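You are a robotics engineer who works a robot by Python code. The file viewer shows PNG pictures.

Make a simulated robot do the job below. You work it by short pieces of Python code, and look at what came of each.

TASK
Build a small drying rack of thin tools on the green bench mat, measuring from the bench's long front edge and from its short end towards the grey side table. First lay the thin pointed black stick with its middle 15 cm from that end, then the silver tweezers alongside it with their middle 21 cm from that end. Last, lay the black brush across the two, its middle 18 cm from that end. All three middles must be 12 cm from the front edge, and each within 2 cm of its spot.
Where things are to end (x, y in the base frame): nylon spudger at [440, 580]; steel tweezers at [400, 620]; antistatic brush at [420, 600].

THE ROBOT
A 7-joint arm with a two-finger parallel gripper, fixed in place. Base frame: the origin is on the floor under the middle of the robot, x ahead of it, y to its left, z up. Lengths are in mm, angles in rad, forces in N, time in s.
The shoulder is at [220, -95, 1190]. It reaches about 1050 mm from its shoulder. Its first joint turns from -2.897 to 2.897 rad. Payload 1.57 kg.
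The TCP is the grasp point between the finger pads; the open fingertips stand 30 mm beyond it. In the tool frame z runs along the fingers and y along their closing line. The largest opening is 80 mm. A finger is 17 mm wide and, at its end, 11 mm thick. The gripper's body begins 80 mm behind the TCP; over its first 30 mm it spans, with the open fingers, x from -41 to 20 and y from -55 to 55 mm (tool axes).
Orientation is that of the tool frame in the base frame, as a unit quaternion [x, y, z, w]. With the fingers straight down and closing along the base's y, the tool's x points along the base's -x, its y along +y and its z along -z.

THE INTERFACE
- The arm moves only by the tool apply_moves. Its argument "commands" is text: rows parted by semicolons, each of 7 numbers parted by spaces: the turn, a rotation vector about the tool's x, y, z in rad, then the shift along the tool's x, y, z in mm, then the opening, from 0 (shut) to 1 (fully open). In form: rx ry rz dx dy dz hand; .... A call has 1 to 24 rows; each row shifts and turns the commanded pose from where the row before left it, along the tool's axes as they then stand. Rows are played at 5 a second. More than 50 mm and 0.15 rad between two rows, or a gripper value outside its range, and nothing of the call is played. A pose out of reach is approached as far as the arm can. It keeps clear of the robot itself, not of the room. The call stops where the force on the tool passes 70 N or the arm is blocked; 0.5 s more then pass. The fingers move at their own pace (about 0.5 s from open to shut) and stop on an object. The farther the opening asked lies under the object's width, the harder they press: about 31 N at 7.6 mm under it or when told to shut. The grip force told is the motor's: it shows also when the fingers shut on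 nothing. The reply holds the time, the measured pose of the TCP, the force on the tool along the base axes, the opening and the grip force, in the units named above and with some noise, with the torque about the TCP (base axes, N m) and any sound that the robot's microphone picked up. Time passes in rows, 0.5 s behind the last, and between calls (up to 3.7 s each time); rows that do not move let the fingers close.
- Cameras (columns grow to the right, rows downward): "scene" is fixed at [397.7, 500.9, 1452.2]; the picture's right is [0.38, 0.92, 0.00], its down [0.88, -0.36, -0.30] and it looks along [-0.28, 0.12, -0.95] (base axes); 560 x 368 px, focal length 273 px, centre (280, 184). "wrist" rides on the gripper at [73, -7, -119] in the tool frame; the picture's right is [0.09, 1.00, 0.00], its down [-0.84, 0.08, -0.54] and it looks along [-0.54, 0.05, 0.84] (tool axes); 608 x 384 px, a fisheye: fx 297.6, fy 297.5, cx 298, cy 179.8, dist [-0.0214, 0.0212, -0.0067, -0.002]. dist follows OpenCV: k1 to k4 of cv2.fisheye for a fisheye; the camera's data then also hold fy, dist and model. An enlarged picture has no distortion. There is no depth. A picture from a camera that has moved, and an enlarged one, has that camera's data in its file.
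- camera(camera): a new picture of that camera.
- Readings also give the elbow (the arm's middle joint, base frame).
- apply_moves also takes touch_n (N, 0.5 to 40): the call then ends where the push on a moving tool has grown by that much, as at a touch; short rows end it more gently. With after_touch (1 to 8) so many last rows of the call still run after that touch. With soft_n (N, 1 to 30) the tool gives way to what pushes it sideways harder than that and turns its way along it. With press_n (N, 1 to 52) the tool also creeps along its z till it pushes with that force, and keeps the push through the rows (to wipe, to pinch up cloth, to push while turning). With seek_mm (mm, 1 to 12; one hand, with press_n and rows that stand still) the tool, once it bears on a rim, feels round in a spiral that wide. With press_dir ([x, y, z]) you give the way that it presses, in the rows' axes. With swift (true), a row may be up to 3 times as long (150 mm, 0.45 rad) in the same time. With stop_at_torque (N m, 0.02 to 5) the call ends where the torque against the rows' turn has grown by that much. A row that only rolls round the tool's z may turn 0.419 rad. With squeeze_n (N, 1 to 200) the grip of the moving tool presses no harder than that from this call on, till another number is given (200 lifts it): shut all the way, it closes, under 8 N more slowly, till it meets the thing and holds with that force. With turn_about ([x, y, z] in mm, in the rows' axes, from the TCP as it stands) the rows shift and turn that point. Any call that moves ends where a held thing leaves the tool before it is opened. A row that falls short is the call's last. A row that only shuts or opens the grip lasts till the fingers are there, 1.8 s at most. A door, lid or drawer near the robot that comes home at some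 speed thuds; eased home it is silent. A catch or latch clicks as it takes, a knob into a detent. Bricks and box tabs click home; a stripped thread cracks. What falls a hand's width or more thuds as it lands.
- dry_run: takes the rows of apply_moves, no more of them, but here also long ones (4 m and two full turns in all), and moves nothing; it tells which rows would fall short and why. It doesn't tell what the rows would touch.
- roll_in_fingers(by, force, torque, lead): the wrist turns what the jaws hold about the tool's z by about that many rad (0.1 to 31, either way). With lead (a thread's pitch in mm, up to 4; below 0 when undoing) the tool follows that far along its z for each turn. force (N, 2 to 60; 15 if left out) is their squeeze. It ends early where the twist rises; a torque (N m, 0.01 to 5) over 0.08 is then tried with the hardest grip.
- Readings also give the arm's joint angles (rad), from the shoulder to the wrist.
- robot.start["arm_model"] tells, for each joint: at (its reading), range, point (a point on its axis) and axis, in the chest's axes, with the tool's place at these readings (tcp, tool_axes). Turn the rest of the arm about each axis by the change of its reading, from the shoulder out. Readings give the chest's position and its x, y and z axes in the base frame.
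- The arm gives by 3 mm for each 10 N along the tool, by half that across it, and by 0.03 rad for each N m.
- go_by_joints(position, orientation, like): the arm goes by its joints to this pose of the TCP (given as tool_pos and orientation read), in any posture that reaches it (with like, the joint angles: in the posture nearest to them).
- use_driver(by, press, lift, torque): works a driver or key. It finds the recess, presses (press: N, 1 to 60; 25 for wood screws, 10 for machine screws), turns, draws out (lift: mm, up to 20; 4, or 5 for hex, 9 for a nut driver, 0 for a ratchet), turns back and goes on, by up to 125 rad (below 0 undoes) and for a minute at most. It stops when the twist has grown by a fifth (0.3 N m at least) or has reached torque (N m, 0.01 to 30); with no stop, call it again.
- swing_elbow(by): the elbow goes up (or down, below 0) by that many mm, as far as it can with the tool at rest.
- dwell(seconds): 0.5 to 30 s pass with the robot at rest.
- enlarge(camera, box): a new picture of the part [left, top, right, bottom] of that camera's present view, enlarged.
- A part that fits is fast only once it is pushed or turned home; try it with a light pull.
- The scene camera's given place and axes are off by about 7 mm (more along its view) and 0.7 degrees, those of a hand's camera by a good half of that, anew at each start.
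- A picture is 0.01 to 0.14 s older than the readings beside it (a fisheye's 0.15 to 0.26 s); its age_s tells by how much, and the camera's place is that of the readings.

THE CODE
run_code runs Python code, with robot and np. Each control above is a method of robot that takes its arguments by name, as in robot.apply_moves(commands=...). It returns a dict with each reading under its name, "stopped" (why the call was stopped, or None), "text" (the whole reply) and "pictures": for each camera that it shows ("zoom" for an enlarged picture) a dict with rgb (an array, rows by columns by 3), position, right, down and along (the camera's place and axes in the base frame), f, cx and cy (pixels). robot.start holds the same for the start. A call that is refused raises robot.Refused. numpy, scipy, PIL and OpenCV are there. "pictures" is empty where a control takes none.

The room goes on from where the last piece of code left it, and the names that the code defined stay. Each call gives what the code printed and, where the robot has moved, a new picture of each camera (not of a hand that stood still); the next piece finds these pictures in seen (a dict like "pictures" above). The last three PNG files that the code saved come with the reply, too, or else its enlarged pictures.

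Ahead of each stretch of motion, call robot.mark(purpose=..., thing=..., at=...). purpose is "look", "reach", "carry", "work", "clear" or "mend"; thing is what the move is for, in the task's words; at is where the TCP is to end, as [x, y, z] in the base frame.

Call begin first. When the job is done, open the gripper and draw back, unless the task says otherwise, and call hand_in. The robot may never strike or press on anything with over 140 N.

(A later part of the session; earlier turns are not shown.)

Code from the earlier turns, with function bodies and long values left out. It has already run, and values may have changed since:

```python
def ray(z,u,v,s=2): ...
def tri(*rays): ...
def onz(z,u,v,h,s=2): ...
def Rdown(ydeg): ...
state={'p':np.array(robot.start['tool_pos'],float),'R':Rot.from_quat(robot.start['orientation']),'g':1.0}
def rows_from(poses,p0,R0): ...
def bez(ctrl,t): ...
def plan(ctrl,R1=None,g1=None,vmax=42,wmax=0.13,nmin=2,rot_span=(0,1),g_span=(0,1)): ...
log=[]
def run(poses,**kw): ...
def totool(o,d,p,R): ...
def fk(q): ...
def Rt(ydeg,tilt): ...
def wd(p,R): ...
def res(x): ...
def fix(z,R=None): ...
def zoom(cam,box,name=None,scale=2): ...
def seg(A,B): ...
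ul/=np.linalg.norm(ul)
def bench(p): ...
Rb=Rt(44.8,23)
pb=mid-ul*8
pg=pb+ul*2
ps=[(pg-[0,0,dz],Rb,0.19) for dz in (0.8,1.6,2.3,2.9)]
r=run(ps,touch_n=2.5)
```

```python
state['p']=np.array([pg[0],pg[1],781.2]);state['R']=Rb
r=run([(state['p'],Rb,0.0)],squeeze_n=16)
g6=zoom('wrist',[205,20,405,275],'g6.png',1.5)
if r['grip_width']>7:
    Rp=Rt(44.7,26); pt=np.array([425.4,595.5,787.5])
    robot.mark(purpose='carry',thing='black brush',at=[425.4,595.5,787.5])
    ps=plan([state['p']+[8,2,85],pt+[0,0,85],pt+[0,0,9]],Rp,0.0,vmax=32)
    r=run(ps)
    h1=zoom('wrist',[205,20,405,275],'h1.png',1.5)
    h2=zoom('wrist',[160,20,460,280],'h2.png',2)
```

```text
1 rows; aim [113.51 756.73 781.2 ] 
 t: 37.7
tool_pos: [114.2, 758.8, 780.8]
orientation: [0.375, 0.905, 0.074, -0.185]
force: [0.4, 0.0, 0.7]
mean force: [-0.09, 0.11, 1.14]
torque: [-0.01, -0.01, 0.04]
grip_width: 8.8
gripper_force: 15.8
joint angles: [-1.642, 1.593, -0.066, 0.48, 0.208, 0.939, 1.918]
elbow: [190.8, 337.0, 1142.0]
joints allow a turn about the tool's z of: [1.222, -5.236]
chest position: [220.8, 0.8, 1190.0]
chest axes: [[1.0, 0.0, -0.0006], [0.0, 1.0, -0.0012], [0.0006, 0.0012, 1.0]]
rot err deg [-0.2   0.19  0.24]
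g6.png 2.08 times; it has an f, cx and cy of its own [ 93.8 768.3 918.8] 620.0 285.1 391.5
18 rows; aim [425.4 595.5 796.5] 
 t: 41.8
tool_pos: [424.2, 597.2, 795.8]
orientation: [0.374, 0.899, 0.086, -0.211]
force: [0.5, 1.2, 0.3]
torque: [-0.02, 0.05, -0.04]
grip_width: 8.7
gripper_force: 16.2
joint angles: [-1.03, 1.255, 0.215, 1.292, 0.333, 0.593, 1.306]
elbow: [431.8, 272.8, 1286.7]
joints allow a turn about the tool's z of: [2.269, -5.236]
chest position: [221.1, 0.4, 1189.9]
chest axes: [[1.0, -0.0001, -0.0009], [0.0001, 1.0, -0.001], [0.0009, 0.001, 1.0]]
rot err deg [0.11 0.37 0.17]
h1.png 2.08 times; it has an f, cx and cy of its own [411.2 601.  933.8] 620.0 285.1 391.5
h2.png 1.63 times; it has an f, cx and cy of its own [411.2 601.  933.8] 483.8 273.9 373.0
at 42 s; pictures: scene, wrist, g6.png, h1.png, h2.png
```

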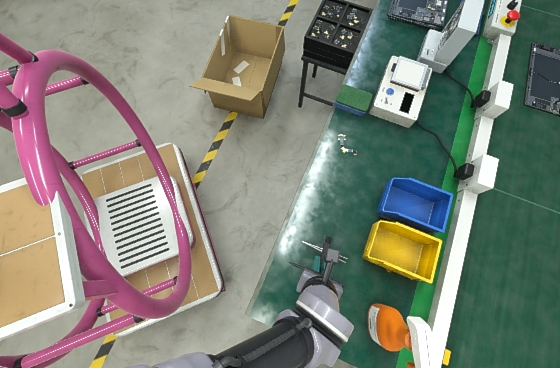

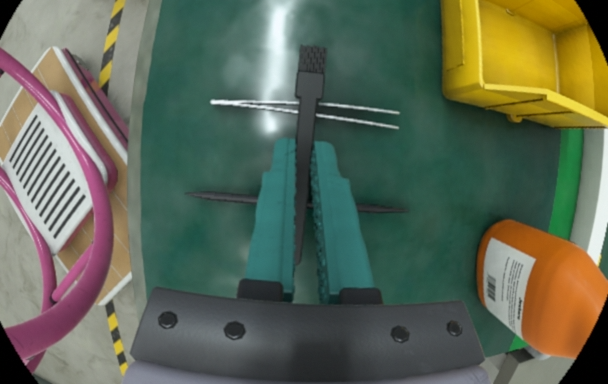

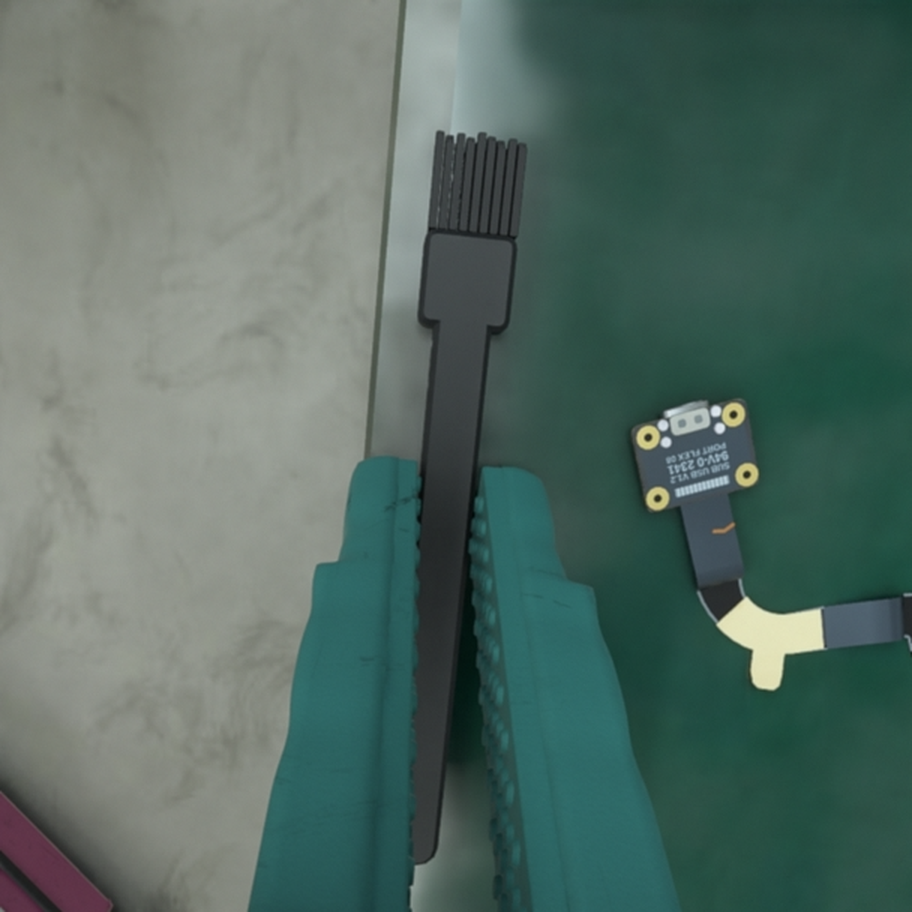

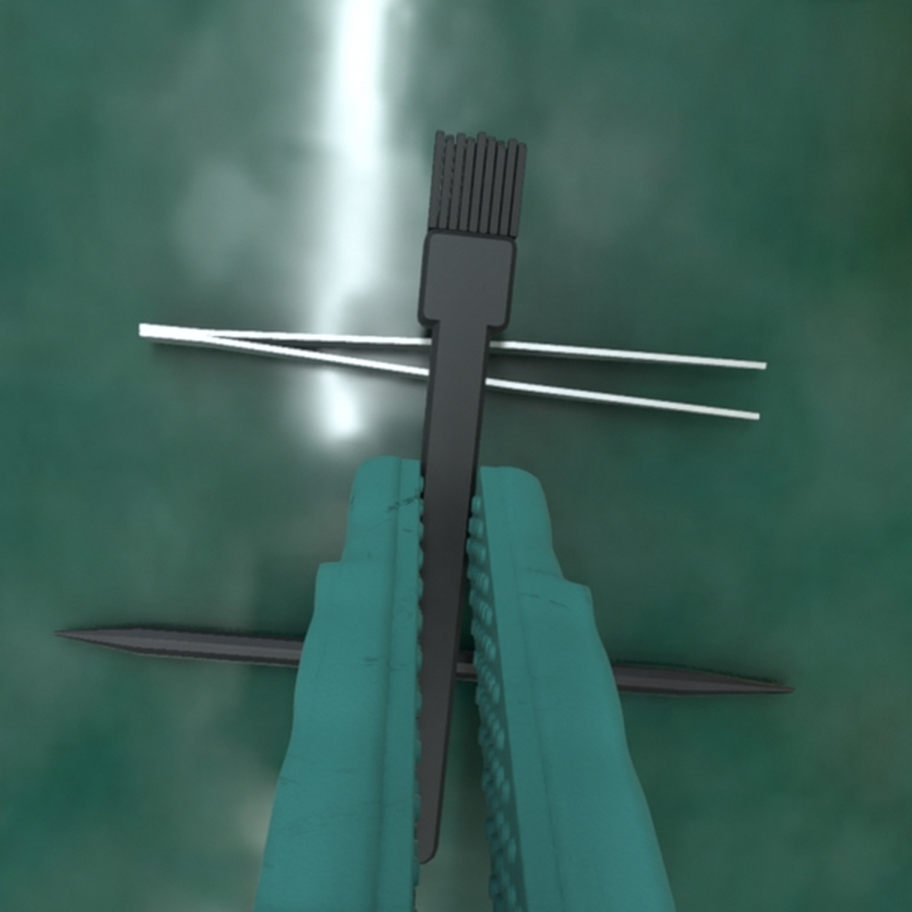

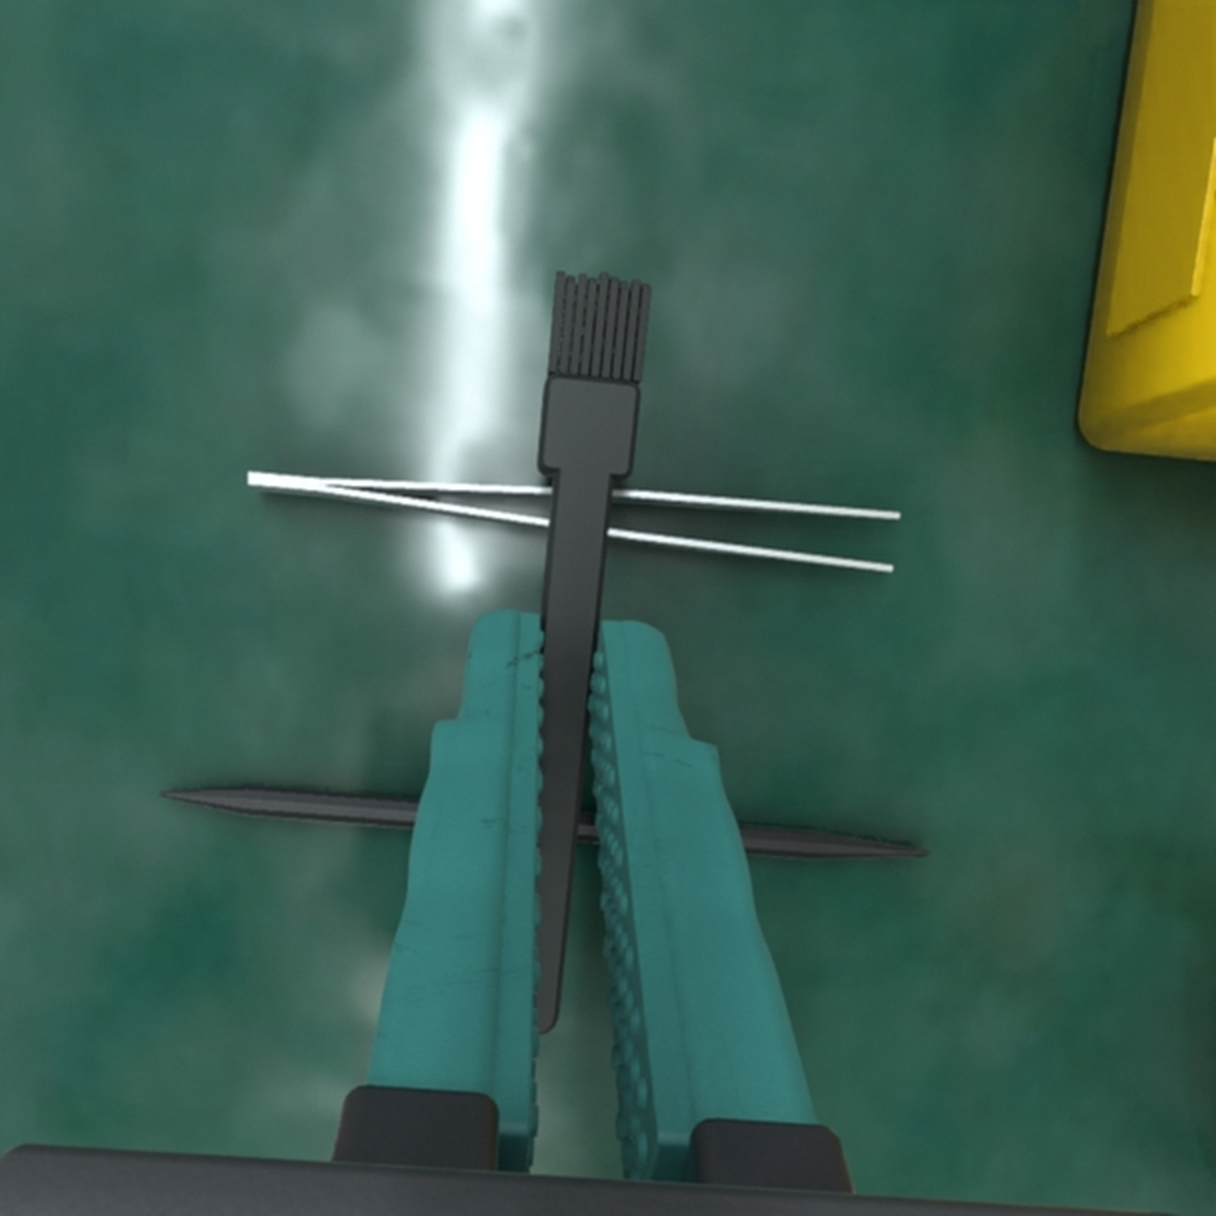

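```python
zs_=[794,792.2,791]+list(np.arange(790.3,786,-0.6))
r=run([(np.array([pt[0],pt[1],z]),Rp,0.0) for z in zs_],touch_n=1.8)
h3=zoom('wrist',[205,20,405,275],'h3.png',1.5)
h4=zoom('scene',[270,220,380,300],'h4.png',2)
```

```text
11 rows; aim [425.4 595.5 786.1] 
 t: 44.2
tool_pos: [425.3, 596.6, 786.6]
orientation: [0.374, 0.899, 0.087, -0.21]
force: [0.1, 0.3, 1.1]
torque: [0.01, 0.01, -0.03]
grip_width: 8.7
gripper_force: 16.0
joint angles: [-1.028, 1.271, 0.216, 1.281, 0.335, 0.59, 1.3]
elbow: [433.6, 275.9, 1281.0]
joints allow a turn about the tool's z of: [2.269, -5.236]
chest position: [221.1, 0.4, 1189.9]
chest axes: [[1.0, 0.0, -0.0009], [0.0, 1.0, -0.0009], [0.0009, 0.0009, 1.0]]
stopped in row 10: the force on the tool changed by as much as was asked; the commanded pose now lies on the row's line, as far along as the tool got
rot err deg [0.17 0.22 0.13]
h3.png 2.08 times; it has an f, cx and cy of its own [412.1 600.8 927.8] 620.0 285.1 391.5
h4.png 4.60 times; it has an f, cx and cy of its own [ 397.7  500.9 1452.2] 1255.3 73.0 -165.6
at 44 s; pictures: scene, wrist, h3.png, h4.png
```

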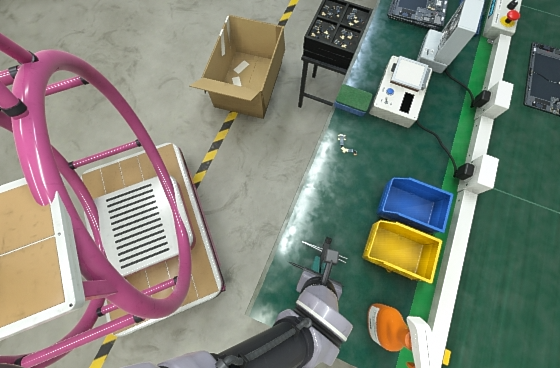

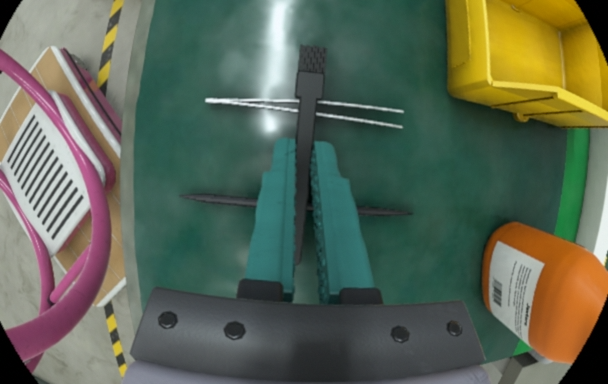

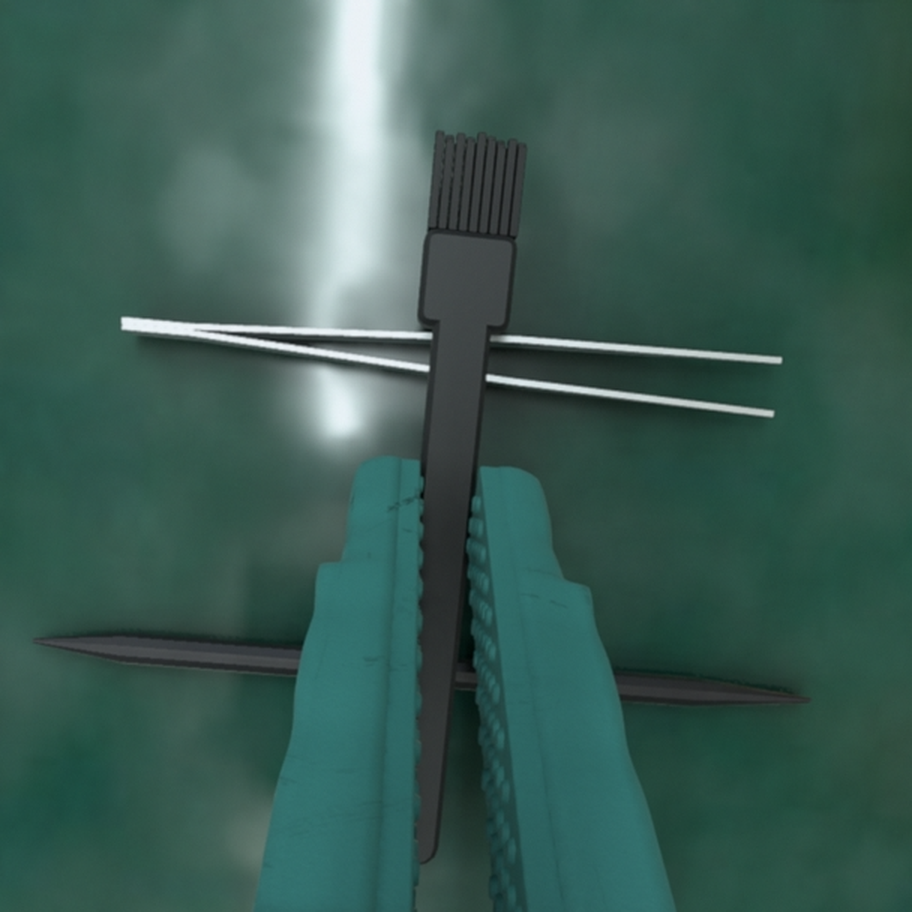

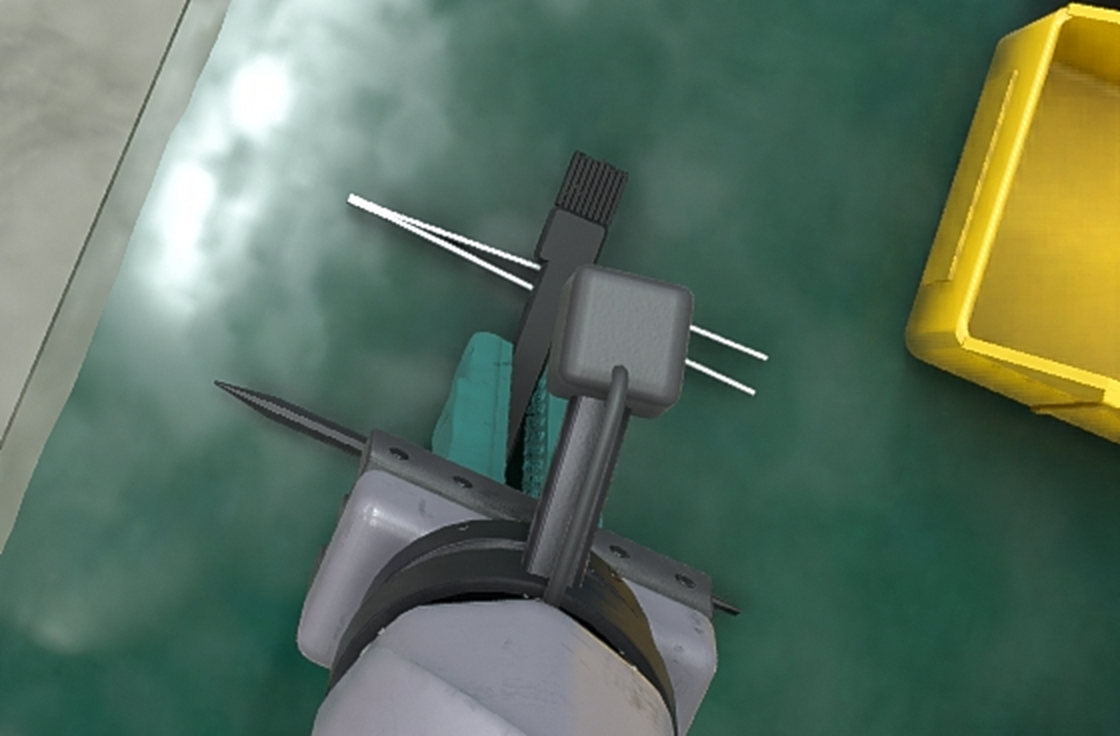

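```python
state['p']=np.array([pt[0],pt[1],787.5]);state['R']=Rp
robot.mark(purpose='clear',thing='black brush',at=[440,490,900])
r=run([(state['p'],Rp,g) for g in (0.18,0.34)])
ps=plan([state['p']+[3,-3,70],(440,490,900)],Rp,1.0,vmax=32,g_span=(0.25,0.9))
r=run(ps)
k1=zoom('scene',[270,220,380,300],'k1.png',2)
k2=zoom('wrist',[290,20,450,150],'k2.png',2)
```

```text
2 rows; aim [425.4 595.5 787.5] 
 t: 45.4
tool_pos: [424.8, 596.4, 787.0]
orientation: [0.375, 0.899, 0.085, -0.207]
force: [-0.3, -0.7, 0.5]
mean force: [0.09, 0.09, 0.34]
torque: [0.0, 0.0, 0.02]
grip_width: 27.2
gripper_force: 0.0
joint angles: [-1.035, 1.267, 0.208, 1.283, 0.335, 0.59, 1.309]
elbow: [432.7, 274.1, 1282.4]
joints allow a turn about the tool's z of: [2.269, -5.236]
chest position: [221.1, 0.4, 1189.9]
chest axes: [[1.0, 0.0, -0.0009], [0.0, 1.0, -0.0009], [0.0009, 0.0009, 1.0]]
rot err deg [-0.19  0.01  0.05]
8 rows; aim [440. 490. 900.] 
 t: 47.6
tool_pos: [440.3, 490.7, 901.8]
orientation: [0.376, 0.9, 0.083, -0.206]
force: [0.2, 0.2, -0.8]
torque: [-0.05, 0.03, 0.0]
grip_width: 80.1
gripper_force: 0.1
joint angles: [-0.864, 0.939, 0.276, 1.719, 0.384, 0.518, 1.216]
elbow: [456.4, 194.0, 1413.4]
joints allow a turn about the tool's z of: [2.443, -5.411]
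chest position: [221.4, 0.7, 1188.2]
chest axes: [[1.0, -0.0001, -0.0009], [0.0001, 1.0, -0.0007], [0.0009, 0.0007, 1.0]]
rot err deg [-0.47 -0.02  0.02]
k1.png 4.60 times; it has an f, cx and cy of its own [ 397.7  500.9 1452.2] 1255.3 73.0 -165.6
k2.png 3.06 times; it has an f, cx and cy of its own [ 425.8  496.5 1039.3] 911.5 27.1 654.9
at 48 s; pictures: scene, wrist, k1.png, k2.png
```

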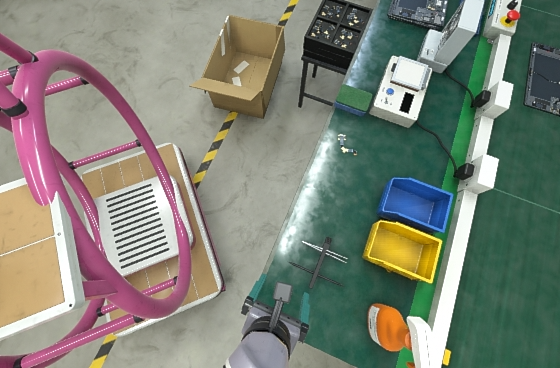

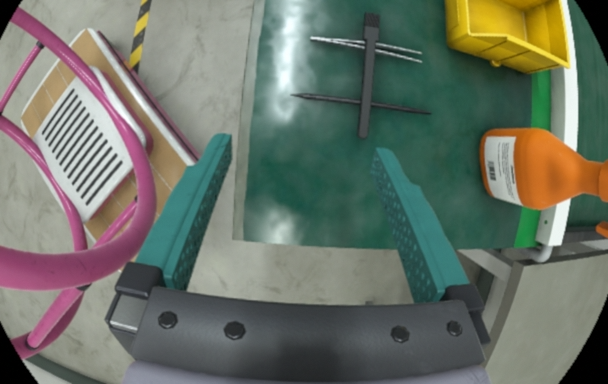

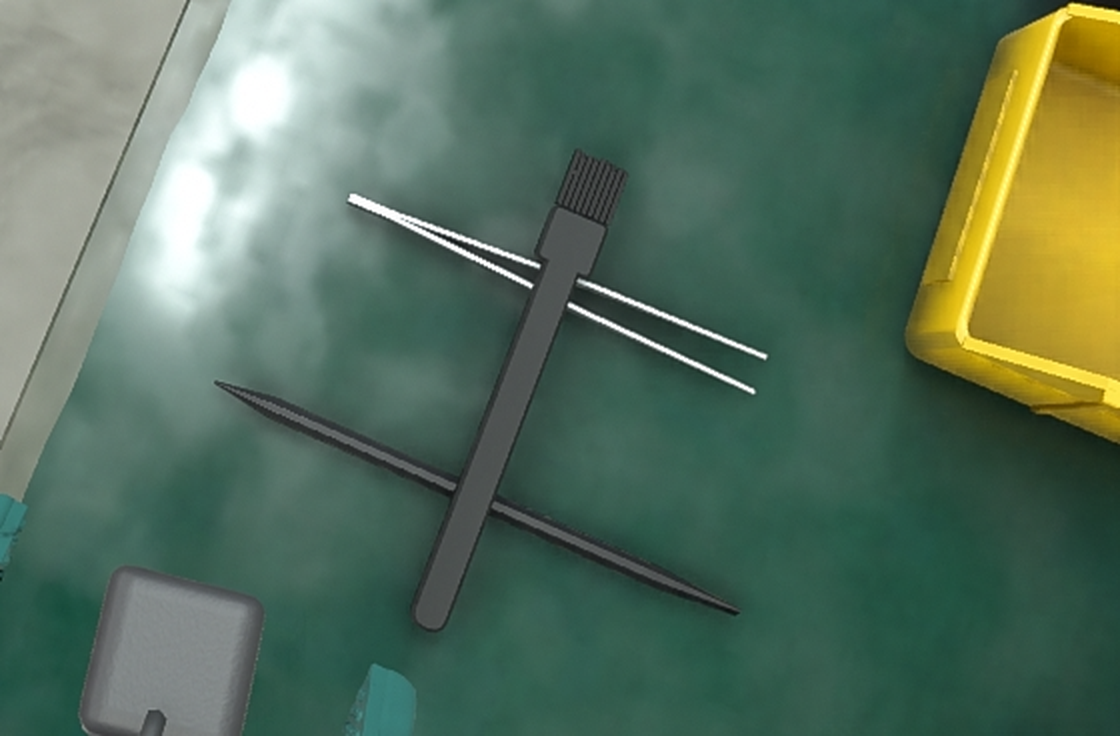

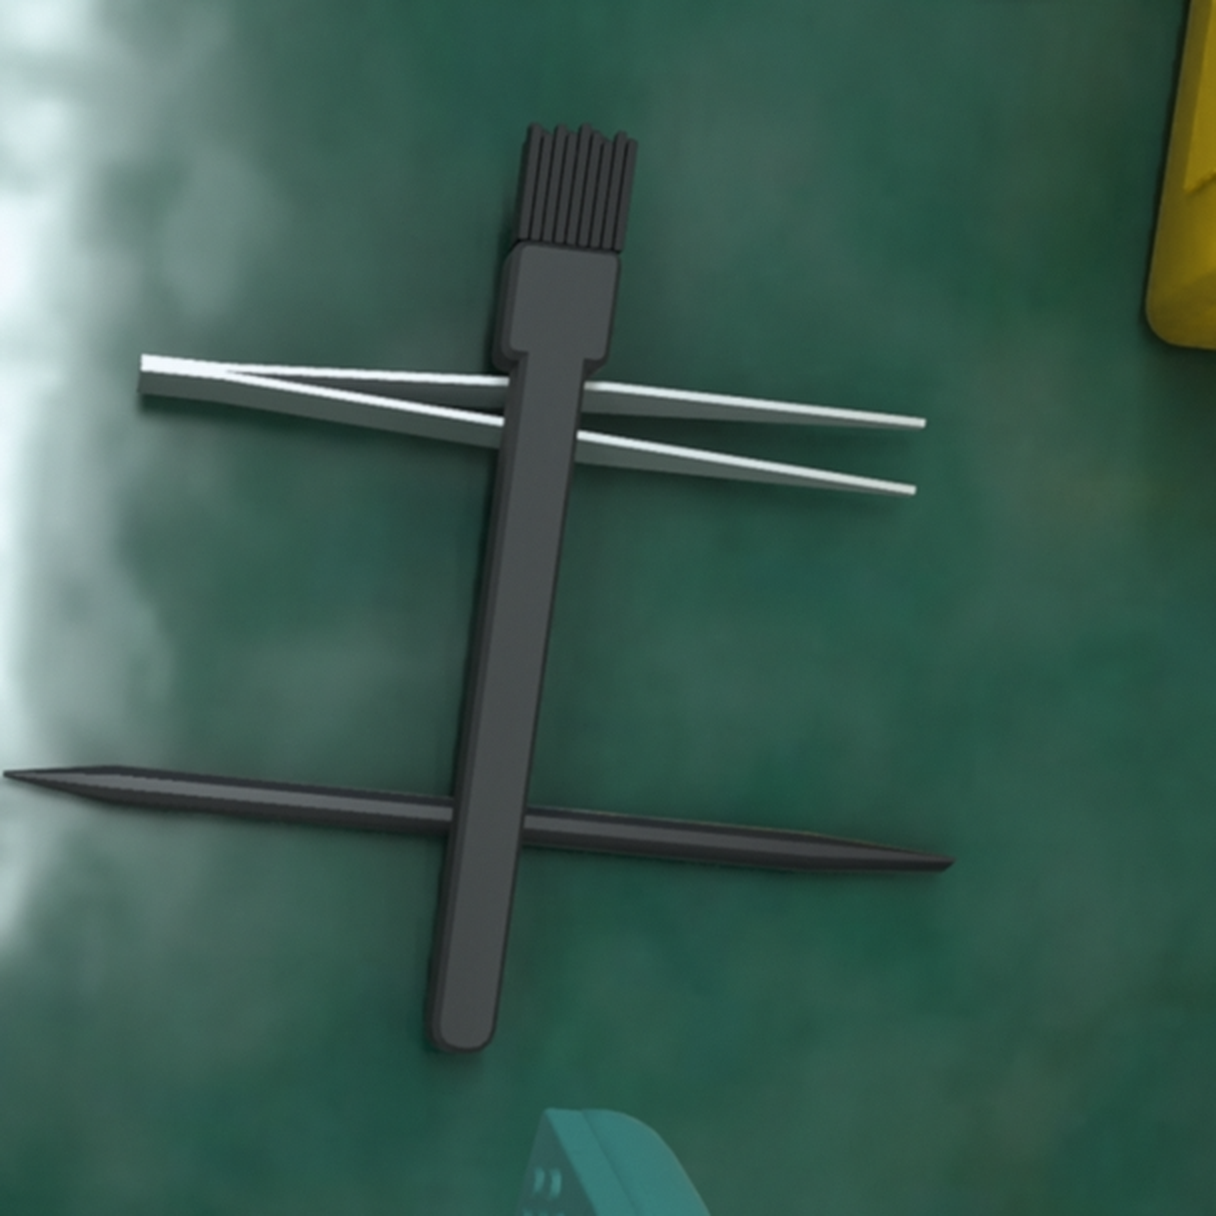

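```python
for n,A,B in(('stick',onz(k1,215,382,752),onz(k1,739,612,752)),('tweezers',onz(k1,350,198,758),(onz(k1,767,357,754)+onz(k1,755,392,754))/2),('brush',onz(k1,424,630,757),onz(k1,603,159,764))):
    m=(A+B)/2;print(n,m[:2],bench(m))
print('brush ends',tri(ray(k1,424,630),ray(k2,462,1051)),tri(ray(k1,605,159),ray(k2,586,125)))
```

```text
stick [437.79 578.11] [149.75 120.71]
tweezers [396.88 620.21] [208.45 121.2 ]
brush [417.22 598.61] [178.79 120.49]
brush ends (array([461.62, 551.28, 766.43]), [0.2, 0.2]) (array([372.22, 645.38, 766.59]), [0.2, 0.2])
at 48 s; pictures: none, as the robot has not moved
```

Request:
hand_in()

```text
Handed in.
```

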